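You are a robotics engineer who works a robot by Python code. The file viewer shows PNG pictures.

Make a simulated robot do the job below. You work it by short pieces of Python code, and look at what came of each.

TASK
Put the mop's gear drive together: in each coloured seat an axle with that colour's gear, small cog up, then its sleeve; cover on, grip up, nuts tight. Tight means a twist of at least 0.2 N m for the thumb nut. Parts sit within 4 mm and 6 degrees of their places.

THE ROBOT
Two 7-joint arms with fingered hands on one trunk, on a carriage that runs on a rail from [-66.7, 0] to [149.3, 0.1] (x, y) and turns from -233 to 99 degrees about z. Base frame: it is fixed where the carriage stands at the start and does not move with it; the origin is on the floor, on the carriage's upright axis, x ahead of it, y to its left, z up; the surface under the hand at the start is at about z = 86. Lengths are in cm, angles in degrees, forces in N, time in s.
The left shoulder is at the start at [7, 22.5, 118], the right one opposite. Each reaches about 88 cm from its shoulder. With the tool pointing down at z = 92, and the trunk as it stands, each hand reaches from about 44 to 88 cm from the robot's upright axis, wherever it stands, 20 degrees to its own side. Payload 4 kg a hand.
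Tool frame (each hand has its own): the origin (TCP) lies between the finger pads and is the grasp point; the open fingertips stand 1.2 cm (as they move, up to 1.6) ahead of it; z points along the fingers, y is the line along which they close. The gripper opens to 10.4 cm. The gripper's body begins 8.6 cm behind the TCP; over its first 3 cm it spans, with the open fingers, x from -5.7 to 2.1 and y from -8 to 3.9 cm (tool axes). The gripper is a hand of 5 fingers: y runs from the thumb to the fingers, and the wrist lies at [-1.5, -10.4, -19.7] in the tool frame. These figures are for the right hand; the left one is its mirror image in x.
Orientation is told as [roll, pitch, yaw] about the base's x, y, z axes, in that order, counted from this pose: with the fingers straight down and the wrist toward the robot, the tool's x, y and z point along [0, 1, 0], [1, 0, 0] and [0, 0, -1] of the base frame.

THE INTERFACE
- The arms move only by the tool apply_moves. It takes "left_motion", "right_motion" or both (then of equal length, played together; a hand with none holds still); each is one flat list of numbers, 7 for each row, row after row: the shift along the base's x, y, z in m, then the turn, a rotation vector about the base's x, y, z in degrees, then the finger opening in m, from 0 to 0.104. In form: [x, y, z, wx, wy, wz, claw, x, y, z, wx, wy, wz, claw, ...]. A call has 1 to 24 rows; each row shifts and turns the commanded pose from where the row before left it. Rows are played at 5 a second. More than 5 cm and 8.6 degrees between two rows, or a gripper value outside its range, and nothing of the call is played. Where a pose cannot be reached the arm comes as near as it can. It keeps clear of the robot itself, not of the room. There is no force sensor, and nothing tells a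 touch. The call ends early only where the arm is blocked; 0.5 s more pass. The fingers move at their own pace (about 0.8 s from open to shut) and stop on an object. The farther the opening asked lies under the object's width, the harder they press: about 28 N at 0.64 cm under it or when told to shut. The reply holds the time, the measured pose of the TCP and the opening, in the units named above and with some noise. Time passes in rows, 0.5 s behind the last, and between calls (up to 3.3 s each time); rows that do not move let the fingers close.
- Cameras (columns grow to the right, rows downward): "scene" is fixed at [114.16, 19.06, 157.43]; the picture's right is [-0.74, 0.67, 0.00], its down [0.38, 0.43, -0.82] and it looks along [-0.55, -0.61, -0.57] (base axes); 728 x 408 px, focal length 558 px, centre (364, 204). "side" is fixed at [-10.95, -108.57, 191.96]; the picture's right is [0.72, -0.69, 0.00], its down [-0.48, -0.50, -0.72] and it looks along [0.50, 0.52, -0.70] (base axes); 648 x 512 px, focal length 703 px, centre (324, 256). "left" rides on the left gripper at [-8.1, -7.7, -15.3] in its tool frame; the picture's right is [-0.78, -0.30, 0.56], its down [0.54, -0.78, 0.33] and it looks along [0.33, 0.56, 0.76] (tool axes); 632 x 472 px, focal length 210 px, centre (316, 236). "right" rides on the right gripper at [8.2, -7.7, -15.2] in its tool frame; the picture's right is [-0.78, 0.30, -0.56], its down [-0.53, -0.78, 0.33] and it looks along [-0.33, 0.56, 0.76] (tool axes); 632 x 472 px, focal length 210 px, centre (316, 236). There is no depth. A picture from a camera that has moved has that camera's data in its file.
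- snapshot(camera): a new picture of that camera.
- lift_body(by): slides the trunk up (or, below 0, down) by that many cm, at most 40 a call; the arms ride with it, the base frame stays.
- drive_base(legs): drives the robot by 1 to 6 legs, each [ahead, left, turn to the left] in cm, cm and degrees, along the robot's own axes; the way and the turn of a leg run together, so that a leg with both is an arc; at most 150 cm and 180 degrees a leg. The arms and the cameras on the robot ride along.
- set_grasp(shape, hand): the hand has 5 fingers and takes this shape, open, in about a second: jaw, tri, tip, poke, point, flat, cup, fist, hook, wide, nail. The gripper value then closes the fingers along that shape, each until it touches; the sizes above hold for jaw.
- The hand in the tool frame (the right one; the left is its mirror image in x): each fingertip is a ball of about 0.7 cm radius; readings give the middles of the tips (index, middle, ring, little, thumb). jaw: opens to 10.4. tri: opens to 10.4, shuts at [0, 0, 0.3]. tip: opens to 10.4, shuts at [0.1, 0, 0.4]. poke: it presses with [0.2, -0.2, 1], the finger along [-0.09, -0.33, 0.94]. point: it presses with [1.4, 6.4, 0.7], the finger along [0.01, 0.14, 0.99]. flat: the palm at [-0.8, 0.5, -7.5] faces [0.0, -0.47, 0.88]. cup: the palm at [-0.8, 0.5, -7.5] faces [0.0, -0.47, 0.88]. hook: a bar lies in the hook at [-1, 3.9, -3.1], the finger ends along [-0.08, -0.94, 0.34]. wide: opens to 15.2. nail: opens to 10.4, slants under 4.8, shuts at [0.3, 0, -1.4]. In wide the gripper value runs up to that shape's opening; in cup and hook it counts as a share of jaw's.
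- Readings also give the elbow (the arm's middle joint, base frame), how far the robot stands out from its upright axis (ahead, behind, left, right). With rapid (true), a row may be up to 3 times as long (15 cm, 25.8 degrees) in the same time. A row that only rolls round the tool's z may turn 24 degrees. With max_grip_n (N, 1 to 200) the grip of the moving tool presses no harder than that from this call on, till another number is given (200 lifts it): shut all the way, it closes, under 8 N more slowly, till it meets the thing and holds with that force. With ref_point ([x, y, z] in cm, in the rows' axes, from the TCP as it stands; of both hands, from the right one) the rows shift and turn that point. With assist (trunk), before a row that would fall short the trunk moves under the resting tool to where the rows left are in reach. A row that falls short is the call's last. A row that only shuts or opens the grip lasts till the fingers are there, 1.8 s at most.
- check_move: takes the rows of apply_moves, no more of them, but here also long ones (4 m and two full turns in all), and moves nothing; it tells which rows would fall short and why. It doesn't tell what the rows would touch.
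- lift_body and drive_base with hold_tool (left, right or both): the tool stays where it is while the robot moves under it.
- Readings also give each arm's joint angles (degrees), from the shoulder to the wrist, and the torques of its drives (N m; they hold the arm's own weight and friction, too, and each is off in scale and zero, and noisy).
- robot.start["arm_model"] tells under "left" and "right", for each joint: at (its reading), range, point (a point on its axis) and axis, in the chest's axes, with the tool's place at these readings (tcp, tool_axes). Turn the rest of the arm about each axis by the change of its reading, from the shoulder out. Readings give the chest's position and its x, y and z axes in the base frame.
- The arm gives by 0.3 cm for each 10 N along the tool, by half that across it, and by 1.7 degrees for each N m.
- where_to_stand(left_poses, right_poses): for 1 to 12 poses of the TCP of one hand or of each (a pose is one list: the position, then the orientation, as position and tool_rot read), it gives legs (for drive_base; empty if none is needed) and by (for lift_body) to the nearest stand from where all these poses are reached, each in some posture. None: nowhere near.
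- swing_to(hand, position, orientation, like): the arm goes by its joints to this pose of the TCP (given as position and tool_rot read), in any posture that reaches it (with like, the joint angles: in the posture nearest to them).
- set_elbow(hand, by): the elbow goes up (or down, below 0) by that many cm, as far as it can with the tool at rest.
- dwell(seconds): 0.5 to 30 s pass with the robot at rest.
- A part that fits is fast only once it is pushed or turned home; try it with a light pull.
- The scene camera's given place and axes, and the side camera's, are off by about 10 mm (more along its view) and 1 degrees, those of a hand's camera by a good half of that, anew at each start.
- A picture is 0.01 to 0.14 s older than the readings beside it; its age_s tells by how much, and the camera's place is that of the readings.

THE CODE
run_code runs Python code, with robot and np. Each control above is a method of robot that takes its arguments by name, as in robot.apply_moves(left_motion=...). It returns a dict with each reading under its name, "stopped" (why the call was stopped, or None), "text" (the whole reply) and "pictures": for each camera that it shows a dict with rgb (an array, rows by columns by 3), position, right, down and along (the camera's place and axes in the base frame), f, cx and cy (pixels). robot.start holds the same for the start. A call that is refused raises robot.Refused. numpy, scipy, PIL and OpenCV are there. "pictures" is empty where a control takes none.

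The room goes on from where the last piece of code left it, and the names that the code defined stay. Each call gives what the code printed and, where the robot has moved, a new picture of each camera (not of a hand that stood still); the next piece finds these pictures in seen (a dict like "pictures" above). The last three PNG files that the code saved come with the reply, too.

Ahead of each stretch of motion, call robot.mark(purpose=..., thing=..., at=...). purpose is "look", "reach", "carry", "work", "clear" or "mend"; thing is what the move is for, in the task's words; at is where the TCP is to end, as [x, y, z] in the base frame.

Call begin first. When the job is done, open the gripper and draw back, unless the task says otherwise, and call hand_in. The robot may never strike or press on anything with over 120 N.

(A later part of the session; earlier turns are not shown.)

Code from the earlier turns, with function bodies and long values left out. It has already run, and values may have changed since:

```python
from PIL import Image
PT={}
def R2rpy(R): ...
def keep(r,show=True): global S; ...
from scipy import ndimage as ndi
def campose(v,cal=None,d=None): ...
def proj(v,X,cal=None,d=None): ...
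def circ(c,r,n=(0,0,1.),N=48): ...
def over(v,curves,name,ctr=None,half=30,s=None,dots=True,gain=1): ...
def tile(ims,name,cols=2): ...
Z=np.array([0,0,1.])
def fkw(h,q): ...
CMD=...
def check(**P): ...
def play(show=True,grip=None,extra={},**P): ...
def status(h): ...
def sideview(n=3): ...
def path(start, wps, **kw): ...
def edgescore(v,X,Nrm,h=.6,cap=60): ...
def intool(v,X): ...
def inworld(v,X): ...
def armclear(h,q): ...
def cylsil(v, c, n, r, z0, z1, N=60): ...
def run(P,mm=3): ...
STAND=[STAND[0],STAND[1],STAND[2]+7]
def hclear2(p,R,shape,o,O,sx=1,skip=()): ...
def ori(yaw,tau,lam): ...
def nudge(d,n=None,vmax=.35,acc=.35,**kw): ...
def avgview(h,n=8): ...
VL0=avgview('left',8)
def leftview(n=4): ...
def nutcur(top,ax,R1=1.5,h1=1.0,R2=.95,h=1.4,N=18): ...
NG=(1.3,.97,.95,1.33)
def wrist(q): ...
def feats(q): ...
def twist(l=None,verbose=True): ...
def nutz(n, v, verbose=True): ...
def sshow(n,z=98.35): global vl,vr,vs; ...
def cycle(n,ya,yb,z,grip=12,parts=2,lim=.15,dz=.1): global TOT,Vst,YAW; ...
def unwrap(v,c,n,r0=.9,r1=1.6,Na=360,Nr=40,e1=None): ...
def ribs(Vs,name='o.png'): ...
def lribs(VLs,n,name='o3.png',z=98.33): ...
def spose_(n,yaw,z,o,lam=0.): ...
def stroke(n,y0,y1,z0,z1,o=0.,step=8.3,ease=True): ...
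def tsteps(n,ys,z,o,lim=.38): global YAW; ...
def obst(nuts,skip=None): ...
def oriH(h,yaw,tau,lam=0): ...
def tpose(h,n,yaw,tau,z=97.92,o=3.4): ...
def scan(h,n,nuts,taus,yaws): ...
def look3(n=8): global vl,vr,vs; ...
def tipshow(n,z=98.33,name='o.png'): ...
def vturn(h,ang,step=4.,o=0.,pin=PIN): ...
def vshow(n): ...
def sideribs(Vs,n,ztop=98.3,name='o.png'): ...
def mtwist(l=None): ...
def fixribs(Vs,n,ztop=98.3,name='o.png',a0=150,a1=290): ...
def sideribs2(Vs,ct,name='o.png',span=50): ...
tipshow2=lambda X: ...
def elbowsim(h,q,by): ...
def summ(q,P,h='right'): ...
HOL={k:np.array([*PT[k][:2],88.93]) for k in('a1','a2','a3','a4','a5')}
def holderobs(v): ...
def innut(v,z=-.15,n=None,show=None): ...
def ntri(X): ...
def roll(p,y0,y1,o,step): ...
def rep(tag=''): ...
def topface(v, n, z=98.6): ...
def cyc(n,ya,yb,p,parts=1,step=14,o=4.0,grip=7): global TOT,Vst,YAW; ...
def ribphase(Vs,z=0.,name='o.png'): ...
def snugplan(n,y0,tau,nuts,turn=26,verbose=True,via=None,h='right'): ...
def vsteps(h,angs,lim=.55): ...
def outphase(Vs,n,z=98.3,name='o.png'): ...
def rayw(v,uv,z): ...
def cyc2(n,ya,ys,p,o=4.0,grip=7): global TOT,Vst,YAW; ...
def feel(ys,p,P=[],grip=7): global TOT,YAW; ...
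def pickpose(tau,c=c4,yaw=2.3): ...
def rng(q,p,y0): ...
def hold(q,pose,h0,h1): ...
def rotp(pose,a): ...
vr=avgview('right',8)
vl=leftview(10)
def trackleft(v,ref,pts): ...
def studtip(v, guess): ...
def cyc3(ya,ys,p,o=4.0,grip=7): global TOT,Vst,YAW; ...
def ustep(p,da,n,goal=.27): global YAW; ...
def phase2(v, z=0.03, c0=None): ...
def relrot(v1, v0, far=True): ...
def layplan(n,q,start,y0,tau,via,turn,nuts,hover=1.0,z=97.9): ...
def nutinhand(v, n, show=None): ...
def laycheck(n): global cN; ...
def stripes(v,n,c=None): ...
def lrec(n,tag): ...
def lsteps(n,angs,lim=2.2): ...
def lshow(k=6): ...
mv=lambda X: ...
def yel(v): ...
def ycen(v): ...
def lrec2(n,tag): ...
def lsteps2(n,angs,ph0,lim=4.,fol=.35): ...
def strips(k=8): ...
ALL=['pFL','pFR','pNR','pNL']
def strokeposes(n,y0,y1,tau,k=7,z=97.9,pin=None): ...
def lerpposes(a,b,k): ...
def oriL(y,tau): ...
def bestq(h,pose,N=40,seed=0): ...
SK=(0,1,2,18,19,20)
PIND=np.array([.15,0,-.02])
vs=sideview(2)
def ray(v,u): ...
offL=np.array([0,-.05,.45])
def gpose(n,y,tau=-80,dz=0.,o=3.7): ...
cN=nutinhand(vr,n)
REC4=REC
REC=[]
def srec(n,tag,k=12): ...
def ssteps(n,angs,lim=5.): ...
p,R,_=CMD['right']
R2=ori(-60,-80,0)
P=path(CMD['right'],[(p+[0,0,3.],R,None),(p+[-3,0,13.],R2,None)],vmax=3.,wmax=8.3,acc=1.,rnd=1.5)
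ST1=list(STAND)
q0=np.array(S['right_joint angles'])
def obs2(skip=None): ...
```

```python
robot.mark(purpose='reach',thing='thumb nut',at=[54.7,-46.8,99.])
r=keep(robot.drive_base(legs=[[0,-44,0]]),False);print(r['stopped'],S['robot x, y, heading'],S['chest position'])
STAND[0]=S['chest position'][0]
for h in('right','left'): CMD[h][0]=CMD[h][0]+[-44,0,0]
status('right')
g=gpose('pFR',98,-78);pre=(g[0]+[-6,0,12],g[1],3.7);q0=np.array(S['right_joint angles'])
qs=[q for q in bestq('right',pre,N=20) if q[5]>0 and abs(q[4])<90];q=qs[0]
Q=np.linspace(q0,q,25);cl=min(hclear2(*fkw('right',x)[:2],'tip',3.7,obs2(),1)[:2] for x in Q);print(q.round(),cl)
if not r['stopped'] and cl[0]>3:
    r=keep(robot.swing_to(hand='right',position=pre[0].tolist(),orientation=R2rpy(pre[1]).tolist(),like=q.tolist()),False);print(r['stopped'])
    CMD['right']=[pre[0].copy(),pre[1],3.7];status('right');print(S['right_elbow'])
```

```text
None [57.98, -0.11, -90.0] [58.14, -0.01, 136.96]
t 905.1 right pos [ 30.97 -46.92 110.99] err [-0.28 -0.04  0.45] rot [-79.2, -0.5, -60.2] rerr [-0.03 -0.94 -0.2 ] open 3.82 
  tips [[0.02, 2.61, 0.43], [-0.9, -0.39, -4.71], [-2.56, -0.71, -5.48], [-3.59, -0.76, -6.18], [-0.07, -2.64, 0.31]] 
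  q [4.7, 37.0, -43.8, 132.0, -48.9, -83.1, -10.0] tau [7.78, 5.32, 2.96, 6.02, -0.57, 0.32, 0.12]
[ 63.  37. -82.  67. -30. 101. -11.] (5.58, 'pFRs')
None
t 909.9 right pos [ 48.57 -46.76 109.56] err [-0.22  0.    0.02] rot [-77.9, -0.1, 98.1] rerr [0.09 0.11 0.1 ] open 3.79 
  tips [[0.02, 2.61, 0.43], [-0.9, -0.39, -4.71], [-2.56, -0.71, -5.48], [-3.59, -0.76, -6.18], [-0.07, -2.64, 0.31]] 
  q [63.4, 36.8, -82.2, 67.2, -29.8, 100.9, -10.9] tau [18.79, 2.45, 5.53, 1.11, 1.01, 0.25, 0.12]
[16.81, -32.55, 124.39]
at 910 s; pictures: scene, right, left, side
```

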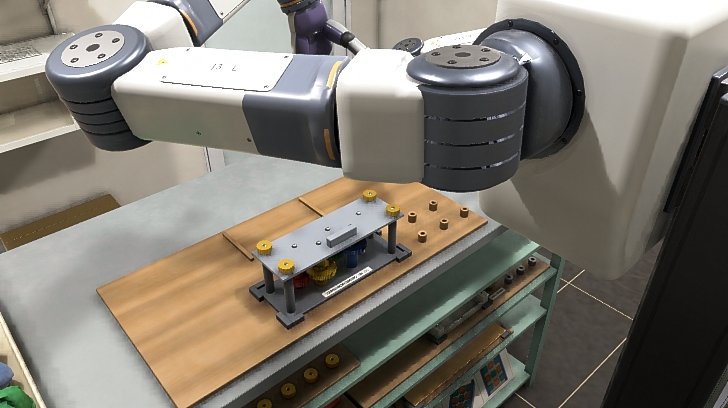

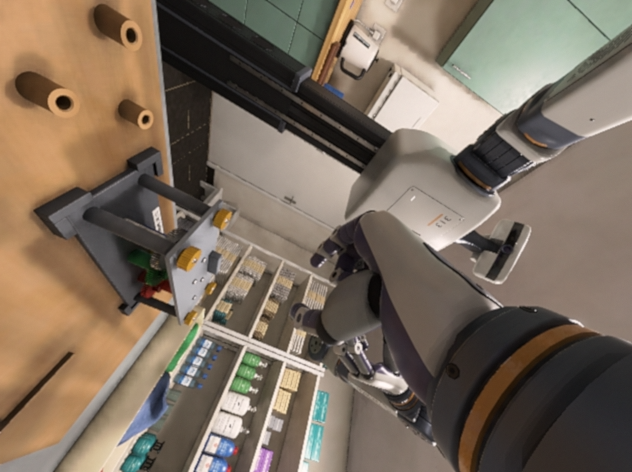

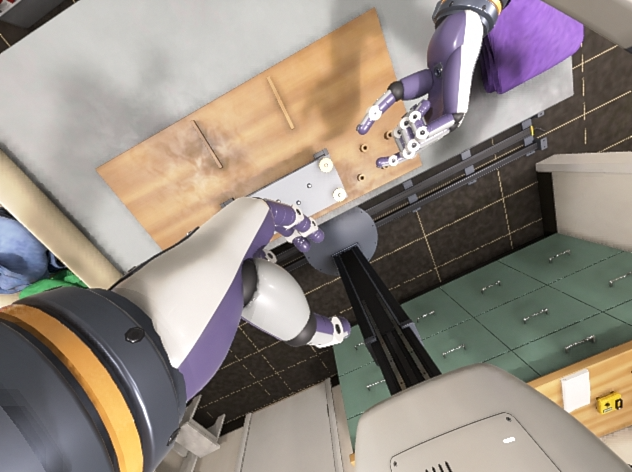

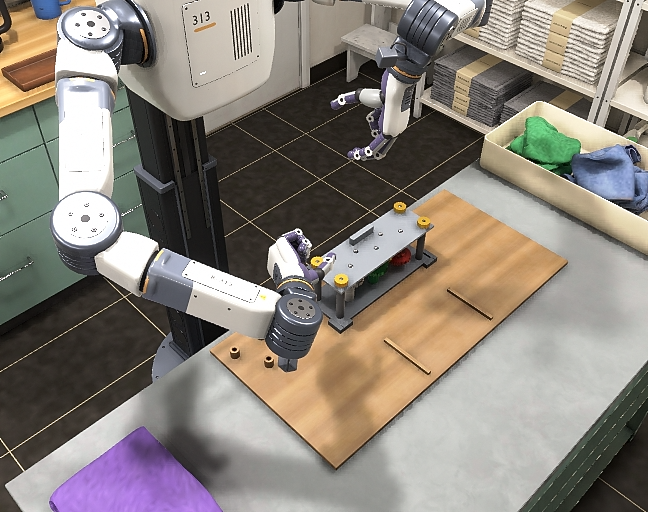

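```python
offL=np.array([-.15,0,.03])
VLold=VL0;VL0=avgview('left',10)
def fitnut(v,n,rg=.8,z=98.33):
    best=None;x0=np.zeros(2)
    for st_,r_ in((.1,rg),(.02,.1)):
        for dx in np.arange(-r_,r_+.001,st_)+x0[0]:
            for dy in np.arange(-r_,r_+.001,st_)+x0[1]:
                c=np.array([PT[n][0]+dx,PT[n][1]+dy,z]);X,U,near=cylsil(v,c,Z,1.26,0,-.97,N=48);s=edgescore(v,X,U,h=.8,cap=150).mean()
                if best is None or s>best[0]: best=(s,dx,dy)
        x0=np.array(best[1:])
    return x0
VS20=sideview(16)
for n in('pFR','pNR'): print(n,'left',fitnut(VL0,n).round(2),'side',fitnut(VS20,n,.4).round(2))
g=gpose('pFR',98,-78)
P=path(CMD['right'],[(g[0]+[0,0,3.],g[1],None),(g[0]+[0,0,1.3],g[1],None)],vmax=2.5,wmax=8.3,acc=.7,rnd=1.)
print(min(hclear2(p+offL,R,'tip',o,obs2(),1)[:2] for p,R,o in P),summ(S['right_joint angles'],P)[0],check(right=P)[:22])
```

```text
pFR left [0.02 0.26] side [0.08 0.1 ]
pNR left [-0.   0.4] side [-0.04  0.08]
(0.82, 'pFRn') marg 15 min|j6| 98 end [ 57.  22. -85.  49. -35.  99. -21.] arm 7.2 maxstep 3 every row is in reach
at 910 s; pictures: scene, side
```

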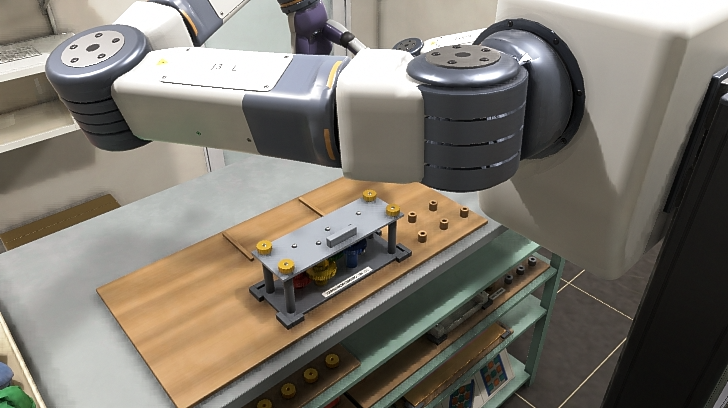

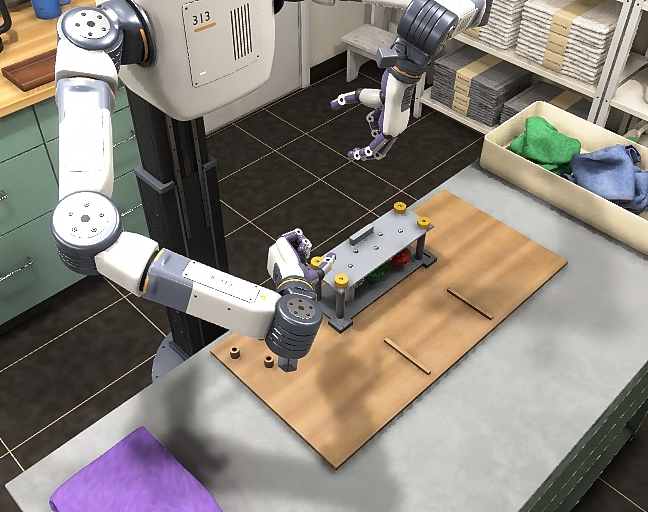

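```python
VL0['t']=VL0['t']-np.array([.01,.33,0]);VL20=leftview(12)
play(right=P)
def hovercheck(n):
    global cN
    look3(10);cN=nutinhand(vr,n);print('nut by camera',intool(vr,cN).round(2),'by readings',intool(vr,[*PT[n][:2],98.33]).round(2))
    c=np.array([*PT[n][:2],98.33]);T=inworld(vr,np.array(S['right_fingertips'])[[0,4]])+c-cN
    tile([over(v,[circ(c_,.68,c_-campose(v)[1],20) for c_ in T]+nutcur(c,Z,*NG)[:1],None,half=24,s=12,gain=1.) for v in (vl,vs)]+[over(vr,nutcur(cN,Z,1.26,.97,.85,1.33)[:2],None,half=24,s=12,gain=1.2)],'o.png',cols=3)
hovercheck('pFR')
```

```text
t 912.0 right pos [ 54.87 -46.76  99.26] err [-0.07  0.05 -0.  ] rot [-78.0, -0.1, 98.1] rerr [0.1  0.01 0.1 ] open 3.79 
  tips [[0.02, 2.61, 0.43], [-0.9, -0.39, -4.71], [-2.56, -0.71, -5.48], [-3.59, -0.76, -6.18], [-0.07, -2.64, 0.31]] 
  q [56.4, 21.9, -84.2, 48.7, -35.4, 100.0, -20.8] tau [18.87, 1.21, 4.15, 1.26, 0.94, 0.39, 0.14]
tool [ 54.81 -46.94  99.15] [-78.29  -0.05  98.13]
nut by camera [ 0.44  0.18 -0.08] by readings [0.81 0.13 0.12]
at 912 s; pictures: scene, right, side, o.png
```

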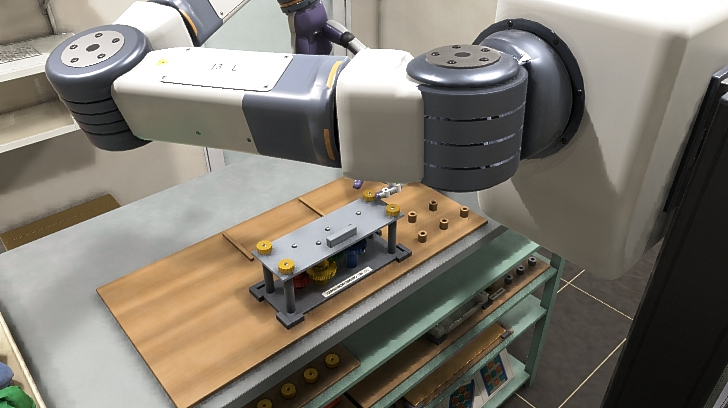

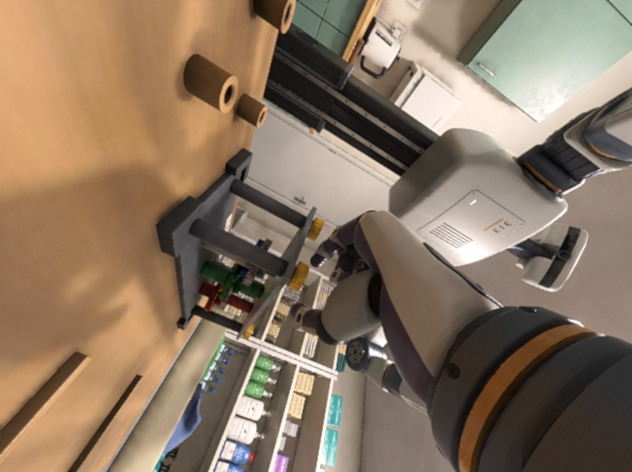

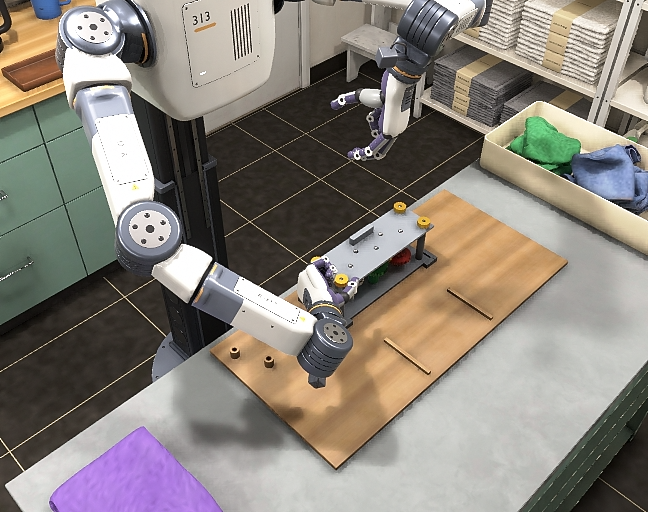

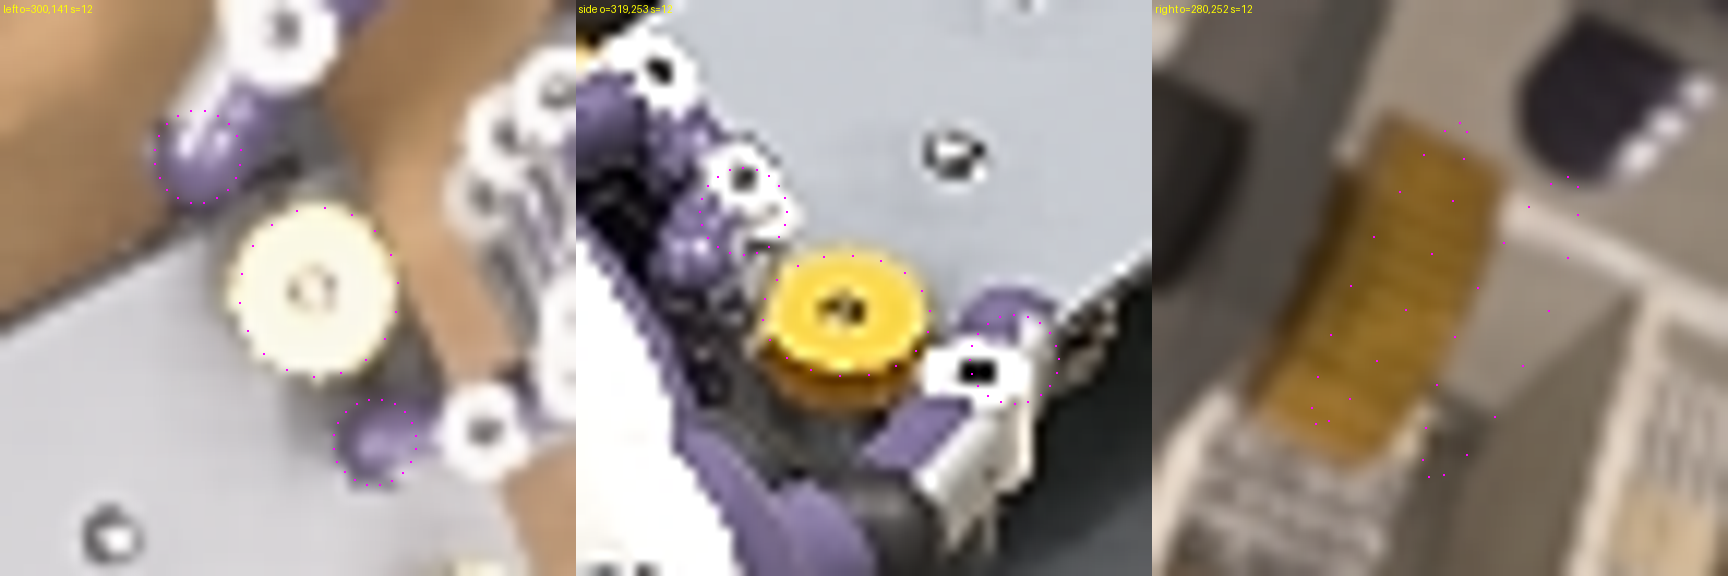

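```python
def nutcol(v,n):
    c=np.array([*PT[n][:2],98.33]);t=campose(v)[1];d=c-t;d/=np.linalg.norm(d);e1=np.cross(d,Z);e1/=np.linalg.norm(e1);e2=np.cross(e1,d);w=dict(v)
    y=np.clip((yel(v)-.25)/.35,0,1);best=None;x0=np.zeros(2)
    samp=lambda X:ndi.map_coordinates(y,[proj(v,X)[:,1]-.5,proj(v,X)[:,0]-.5],order=1)
    for st_,rg in((.06,.6),(.015,.06)):
        for a in np.arange(-rg,rg+.001,st_)+x0[0]:
            for b in np.arange(-rg,rg+.001,st_)+x0[1]:
                cc=c+a*e1+b*e2;ang=np.radians(np.linspace(-75,75,15));h=-d*[1,1,0];h/=np.linalg.norm(h);U=np.outer(np.cos(ang),h)+np.outer(np.sin(ang),e1)
                top=cc+1.26*U*(1 if t[2]<98.33 else -1);zz=np.linspace(-.8,-.15,6);XS=np.concatenate([cc+s*e1*1.27+zz[:,None]*Z for s in(1,-1)]);US=np.concatenate([np.tile(s*e1,(6,1)) for s in(1,-1)])
                s=(samp(top-.08*e2)-samp(top+.08*e2)).mean()+(samp(XS-.08*US)-samp(XS+.08*US)).mean()
                if best is None or s>best[0]: best=(s,cc,a,b)
        x0=np.array(best[2:])
    return best[1]
print('check on nut 4 open',intool(REC4[0]['v'],nutcol(REC4[0]['v'],'pNL')).round(2),'nut 1 open',intool(REC[0]['v'],nutcol(REC[0]['v'],'pFL')).round(2))
def hovershow(n):
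    global cN
    cN=nutcol(vr,n);print('nut by camera',intool(vr,cN).round(2),'by readings',intool(vr,[*PT[n][:2],98.33]).round(2))
    c=np.array([*PT[n][:2],98.33]);T=inworld(vr,np.array(S['right_fingertips'])[[0,4]])+c-cN
    tile([over(v,[circ(c_,.68,c_-campose(v)[1],30) for c_ in T]+nutcur(c,Z,*NG)[:1],None,half=24,s=12,gain=1.) for v in (vl,vs)]+[over(vr,nutcur(cN,Z,1.26,.97,.85,1.33)[:2],None,half=24,s=12,gain=1.2)],'o.png',cols=3)
hovershow('pFR');print(campose(vl)[1])
```

```text
check on nut 4 open [-0.33 -0.34  0.2 ] nut 1 open [-0.3  -0.07  0.11]
nut by camera [0.94 0.06 0.21] by readings [0.81 0.13 0.12]
[ 59.52 -49.29 141.15]
at 912 s; pictures: o.png
```

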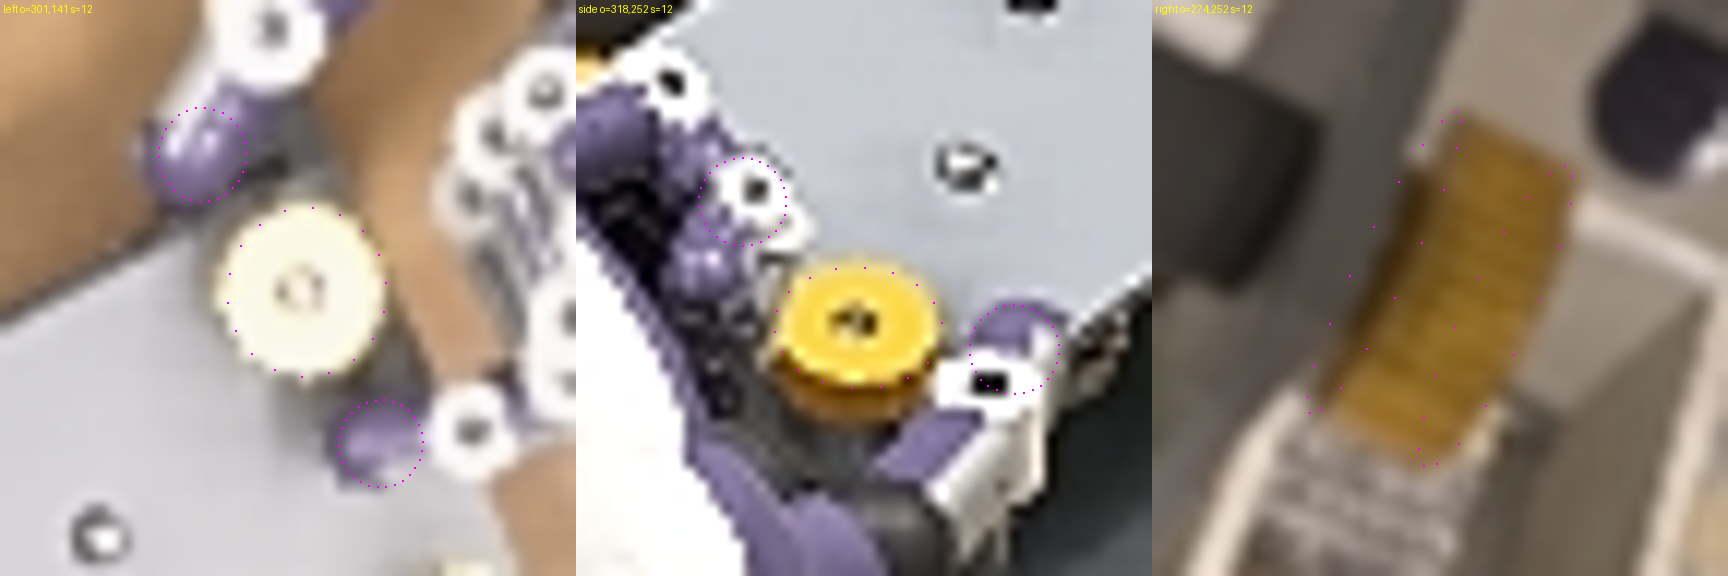

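```python
R=CMD['right'][1];h=R[:,2]*[1,1,0]
nudge(np.array([0,0,-1.25])-.08*h,vmax=.6,acc=.4,show=False)
REC1=REC;REC=[];CUR='pFR'
def srec(n,tag,k=12):
    ph,f=lrec2(n,tag);REC[-1]['vs']=sideview(k);REC[-1]['vl']=leftview(k);return f
f=srec('pFR','open');look3(8);hovershow('pFR')
outphase([VS20,REC[0]['vs']],'pFR',name='p.png');outphase([VL20,REC[0]['vl']],'pFR',name='s.png')
```

```text
open yaw 98 rib 12.7 (0.01) ab [-0.28 -0.06] err [ 0.02  0.07 -0.05] [[0.02, 2.61, 0.43], [-0.07, -2.64, 0.31]] 3.79 side [ 0.4  0.1 -0.1] M -0.04
tool [ 54.85 -46.9   97.93] [-78.21  -0.08  98.06]
nut by camera [-0.29 -0.05 -0.07] by readings [-0.37  0.09 -0.17]
[ 54.79 -46.75  98.3 ]
['-1.2(1.4)', '-5.4(4.5)', '-2.0(3.0)', '0.9(2.5)']
['-0.9(2.0)', '5.5(12.1)', '-1.9(3.0)', '1.2(2.4)']
[ 54.79 -46.92  98.3 ]
['-0.9(3.0)', '0.4(1.1)', '1.3(2.4)', '0.3(1.5)']
['-1.1(3.9)', '3.2(1.4)', '2.3(3.5)', '1.1(4.9)']
at 913 s; pictures: scene, right, side, o.png, p.png, s.png
```

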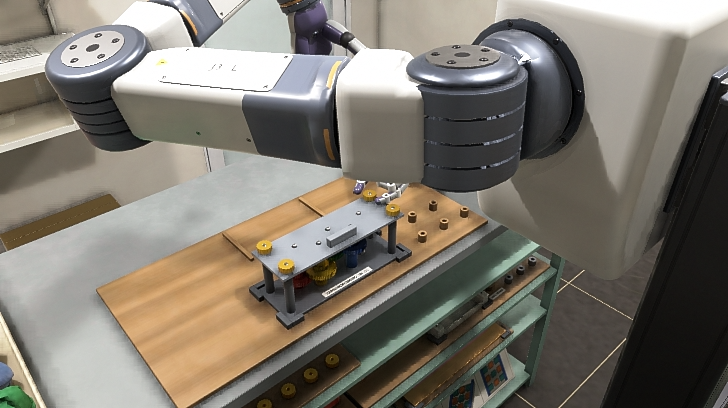

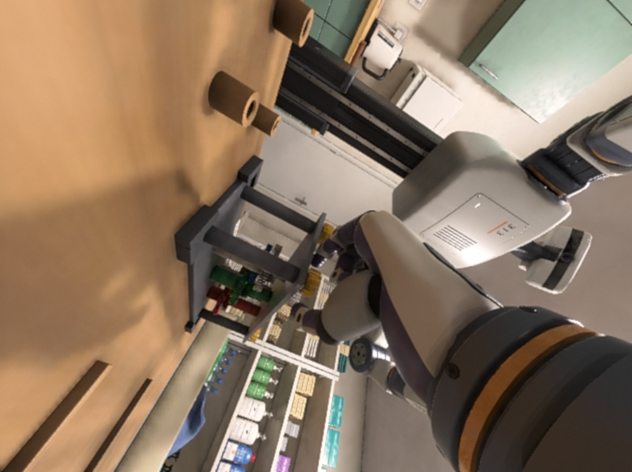

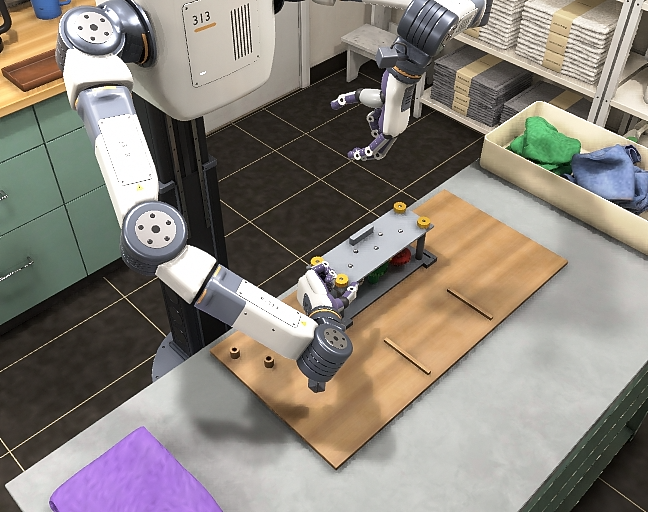

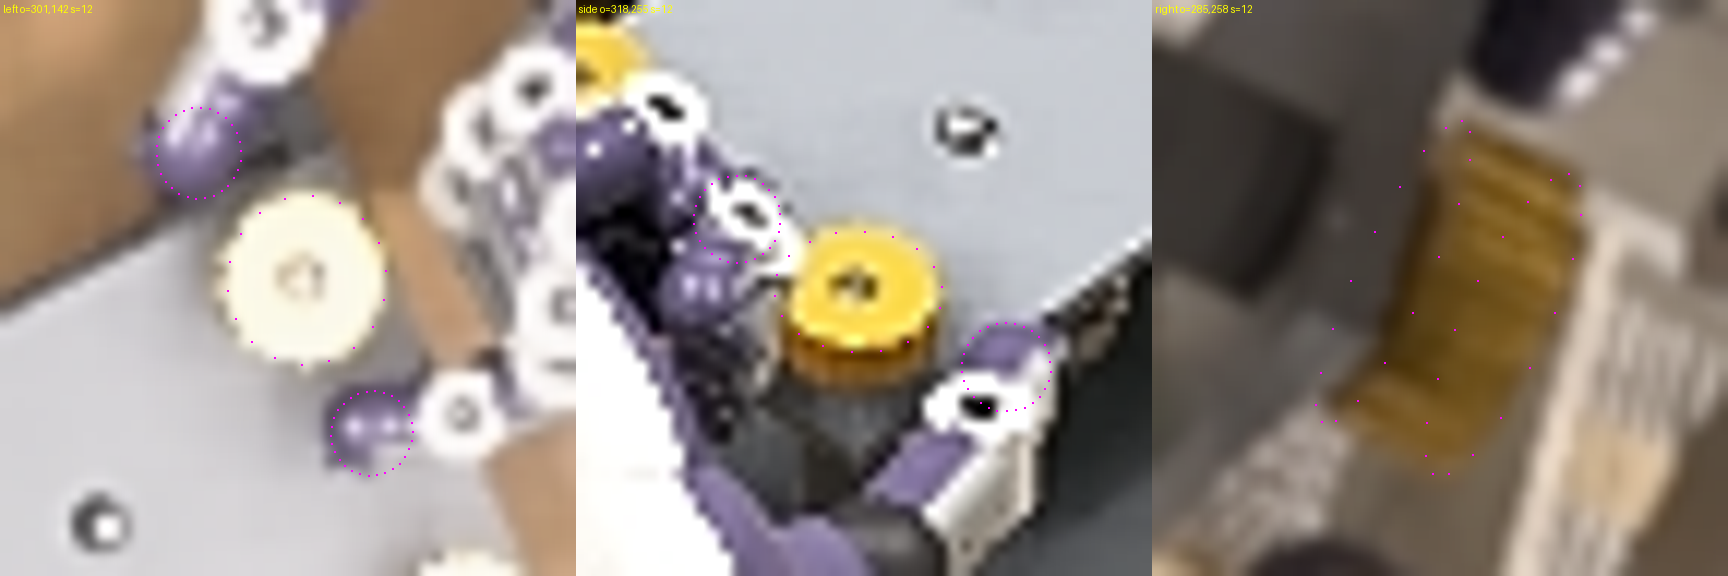

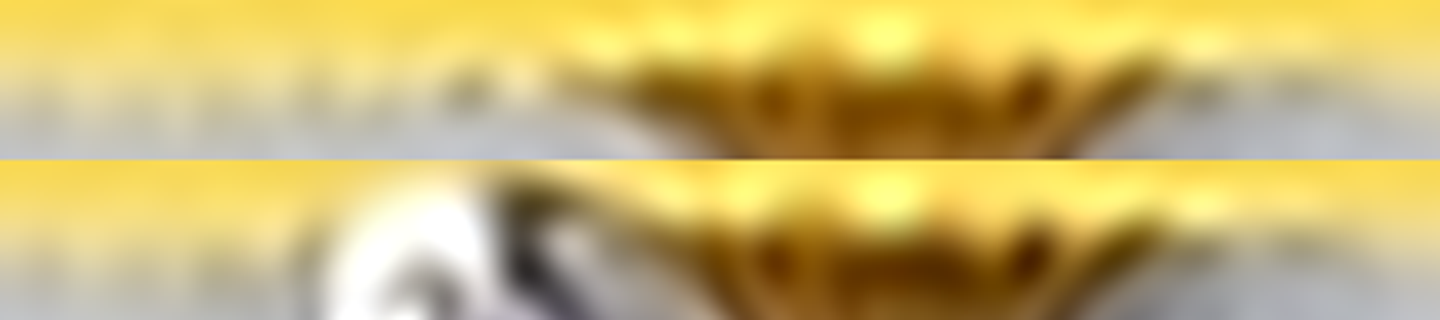

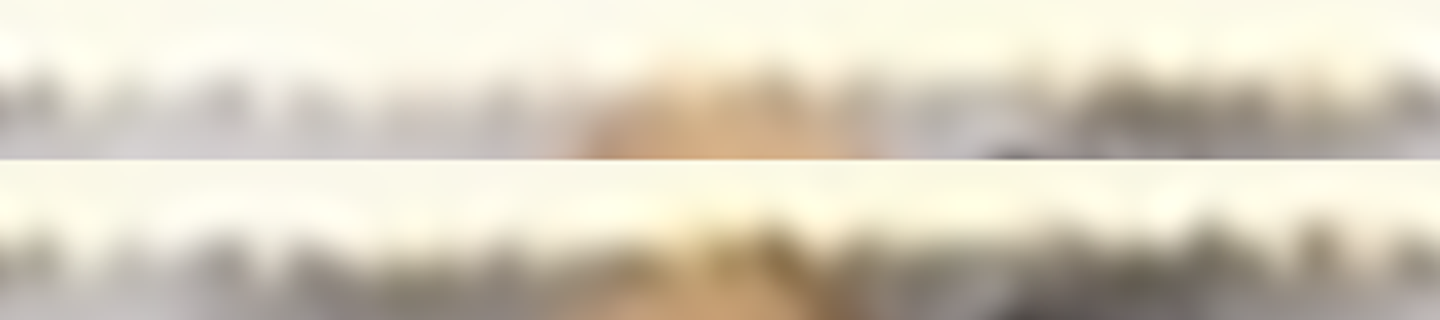

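```python
robot.mark(purpose='work',thing='thumb nut',at=[54.75,-46.8,98.])
p,R,_=CMD['right'];p=p-R[:,2]*[1,1,0]*.08
play(right=[(p,R,0.),(p,R,0.)],grip=20,show=False)
f=srec('pFR','shut');T=np.array(S['right_fingertips'])[[0,4]]
if T[0,1]-T[1,1]>3.0 and np.linalg.norm(f)<5: ssteps('pFR',[6,6])
lshow(4);outphase([r['vs'] for r in REC],'pFR',name='p.png');outphase([r['vl'] for r in REC],'pFR',name='s.png')
```

```text
shut yaw 98 rib 4.5 (0.01) ab [-0.49 -0.07] err [ 0.13 -0.04 -0.01] [[-0.02, 1.62, 0.46], [0.02, -1.56, 0.21]] 1.88 side [ 0.8  0.2 -0.1] M -0.04
turn yaw 92 rib 2.7 (0.01) ab [-0.47 -0.1 ] err [ 0.14 -0.02  0.01] [[0.1, 1.49, 0.41], [-0.01, -1.68, 0.19]] 1.72 side [ 0.4  0.5 -0.3] M -0.14
turn yaw 86 rib 4.1 (0.01) ab [-0.44 -0.09] err [0.3  0.14 0.06] [[0.1, 1.44, 0.42], [-0.01, -1.68, 0.19]] 1.73 side [ 0.5  0.4 -0.3] M -0.11
[ 54.81 -46.75  98.3 ]
['-0.3(2.2)', '6.2(12.0)', '-3.3(3.0)', '-0.1(2.4)']
['-9.1(1.7)', '-4.8(6.5)', '-2.3(4.0)', '-5.4(2.7)']
['2.6(1.9)', '8.9(1.7)', '-2.8(9.6)', '-4.4(5.0)']
['-8.0(3.6)', '-5.3(6.2)', '-2.2(8.2)', '-3.1(5.2)']
[ 54.79 -46.92  98.3 ]
['-1.1(3.9)', '3.2(1.4)', '2.3(3.5)', '1.1(4.9)']
['1.5(2.0)', '2.5(5.0)', '1.6(2.6)', '-2.3(2.1)']
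['2.5(1.6)', '1.6(3.7)', '-8.8(0.5)', '0.1(1.3)']
['6.1(3.7)', '2.1(4.5)', '-4.7(3.7)', '-0.7(2.4)']
at 917 s; pictures: scene, right, side, o.png, p.png, s.png
```

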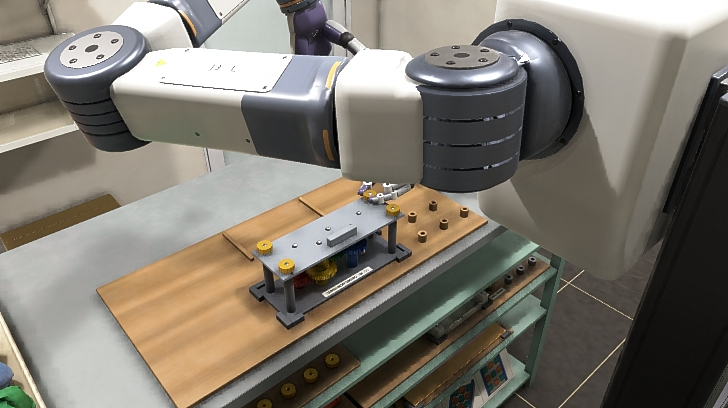

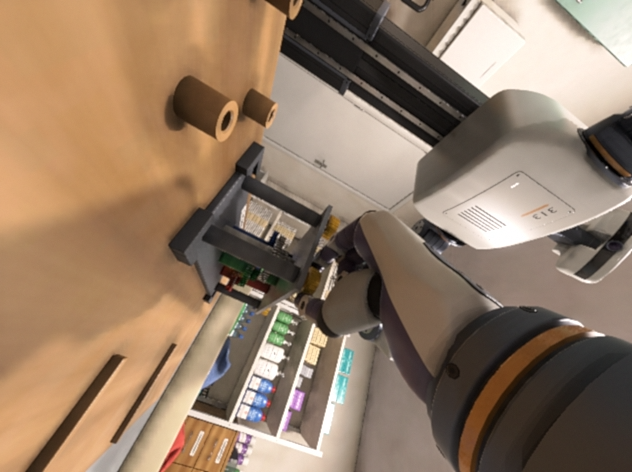

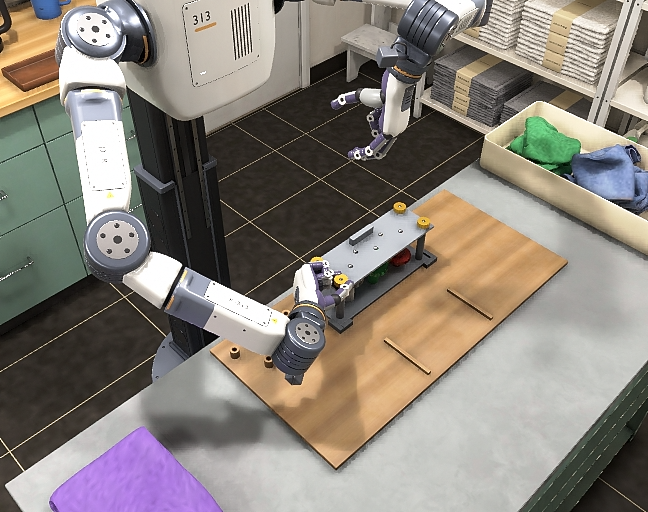

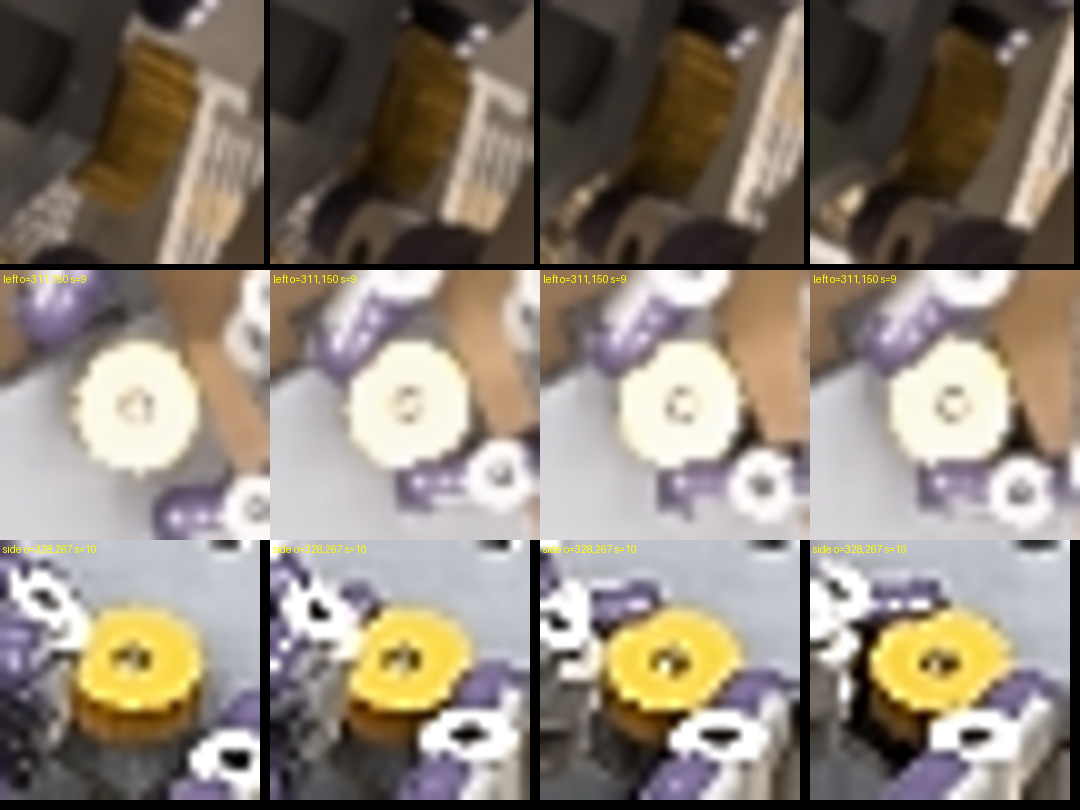

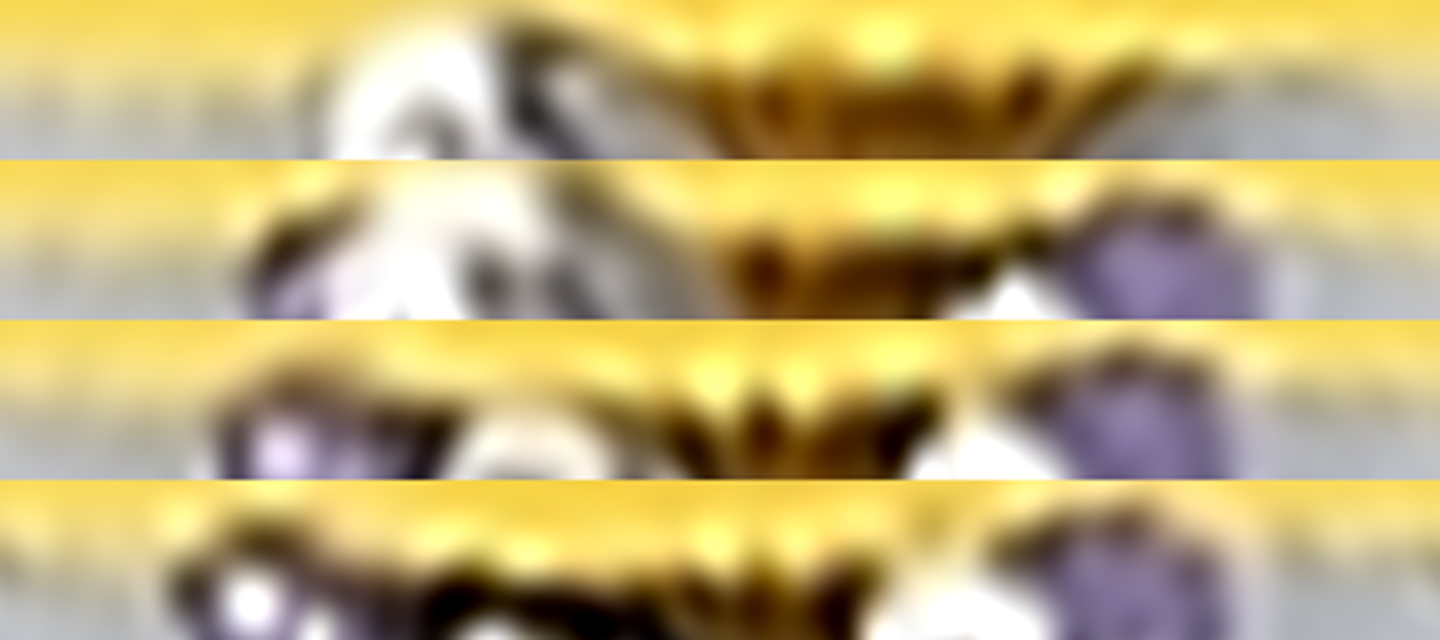

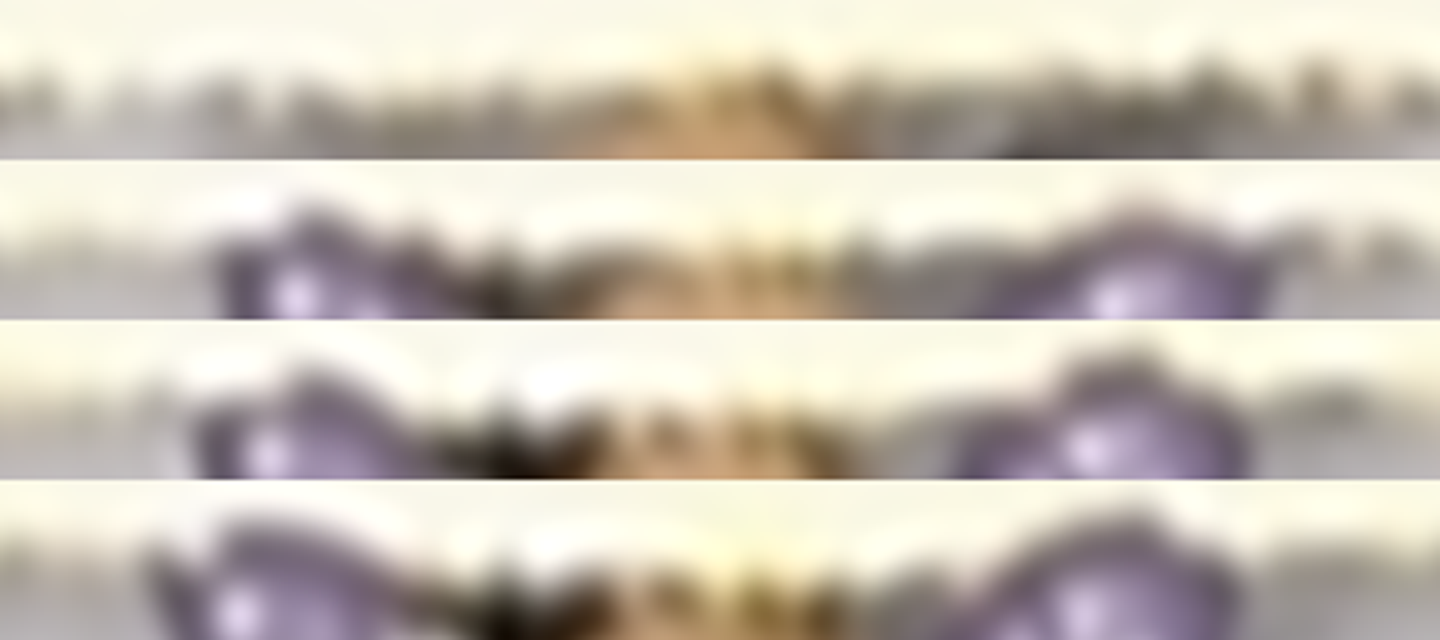

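```python
def strips2(RR,name='s.png'):
    ims=[]
    for r in RR:
        g=r['I'][...,:2].mean(2)[2:];g=g/ndi.gaussian_filter1d(g,8,axis=1,mode='nearest')-1
        ims.append(Image.fromarray(np.clip(128+g*900,0,255).astype(np.uint8)).convert('RGB').resize((113*8,70),Image.BICUBIC))
    tile(ims,name,cols=1)
strips2(REC)
def enh(v,X,half,s,lo,hi,ch=None):
    u=proj(v,X).reshape(2).round().astype(int);a=v['rgb'][u[1]-half:u[1]+half,u[0]-half:u[0]+half].astype(float)
    a=np.clip((a-lo)/(hi-lo),0,1)*255;return Image.fromarray(a.astype(np.uint8)).resize((2*half*s,2*half*s),Image.LANCZOS)
X=np.array([*PT['pFR'][:2],98.2])
tile([enh(r['vl'],X,10,20,150,255) for r in REC]+[enh(r['vs'],X,10,20,40,255) for r in REC]+[Image.fromarray(np.clip(r['v']['rgb'][267:297,296:326].astype(float)*2.2,0,255).astype(np.uint8)).resize((400,400),Image.LANCZOS) for r in REC],'o.png',cols=4)
```

```text
at 917 s; pictures: s.png, o.png
```

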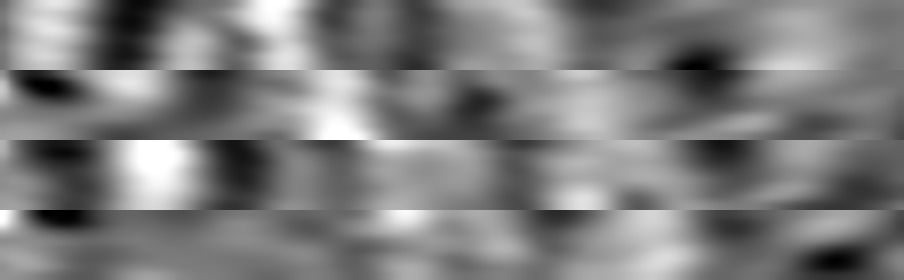

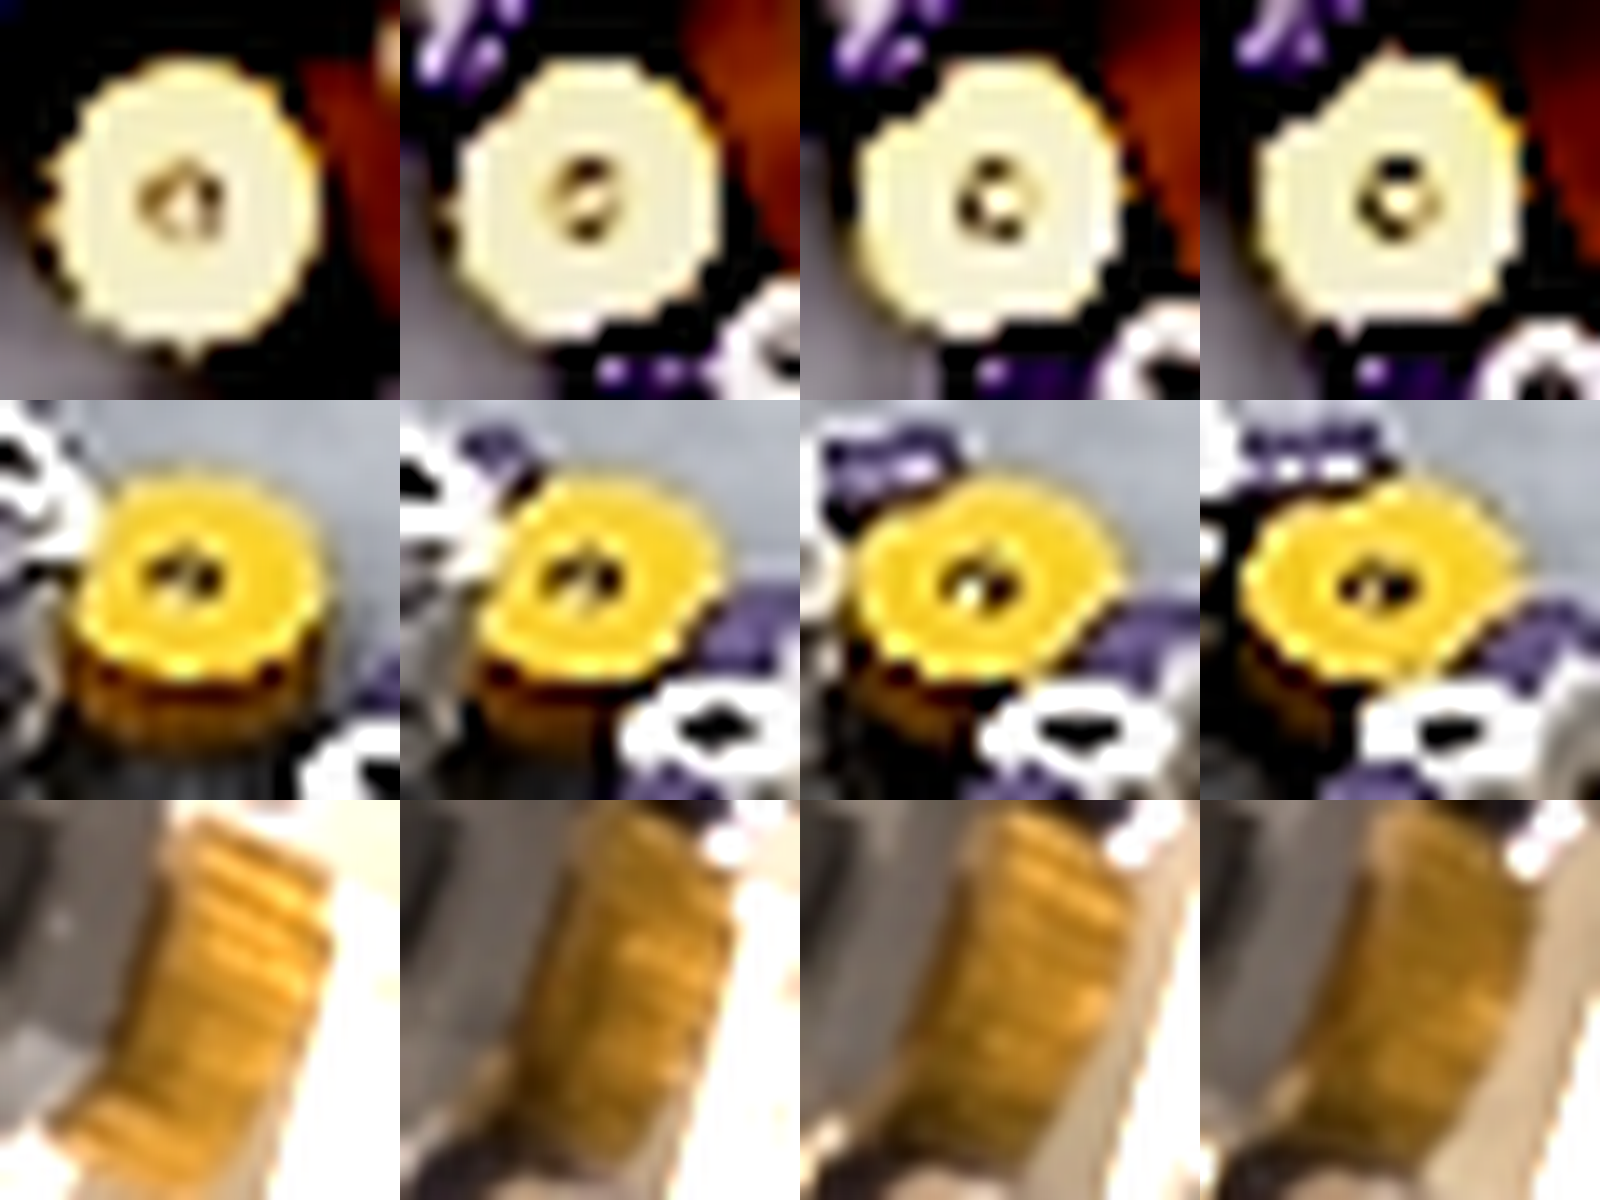

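```python
ssteps('pFR',[6,5]);status('right')
tile([enh(r['vl'],X,10,13,150,255) for r in REC]+[enh(r['vs'],X,10,13,40,255) for r in REC]+[Image.fromarray(np.clip(r['v']['rgb'][267:297,296:326].astype(float)*2.2,0,255).astype(np.uint8)).resize((260,260),Image.LANCZOS) for r in REC],'o.png',cols=len(REC))
outphase([r['vs'] for r in REC],'pFR',name='p.png')
```

```text
turn yaw 80 rib 0.3 (0.02) ab [-0.48 -0.25] err [ 0.17 -0.07  0.16] [[0.62, 1.16, 0.27], [0.1, -1.43, 0.03]] 2.07 side [ 3.7  0.6 -0.6] M -0.27
slip sign
t 917.5 right pos [ 54.95 -46.92  98.17] err [ 0.17 -0.07  0.16] rot [-78.2, -0.3, 80.4] rerr [ 0.26 -0.25  0.4 ] open 2.07 
  tips [[0.62, 1.16, 0.27], [-0.82, -0.17, -5.85], [-2.57, -0.54, -6.51], [-3.69, -0.51, -7.09], [0.1, -1.43, 0.03]] 
  q [50.1, 33.1, -81.3, 66.2, -30.8, 78.4, -16.8] tau [14.8, 4.68, 2.67, 0.97, 0.18, 0.3, 0.18]
[ 54.81 -46.75  98.3 ]
['-0.3(2.2)', '6.2(12.0)', '-3.3(3.0)', '-0.1(2.4)']
['-9.1(1.7)', '-4.8(6.5)', '-2.3(4.0)', '-5.4(2.7)']
['2.6(1.9)', '8.9(1.7)', '-2.8(9.6)', '-4.4(5.0)']
['-8.0(3.6)', '-5.3(6.2)', '-2.2(8.2)', '-3.1(5.2)']
['0.7(2.7)', '-4.9(3.2)', '6.5(2.5)', '-4.4(3.2)']
at 918 s; pictures: scene, right, side, o.png, p.png
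```

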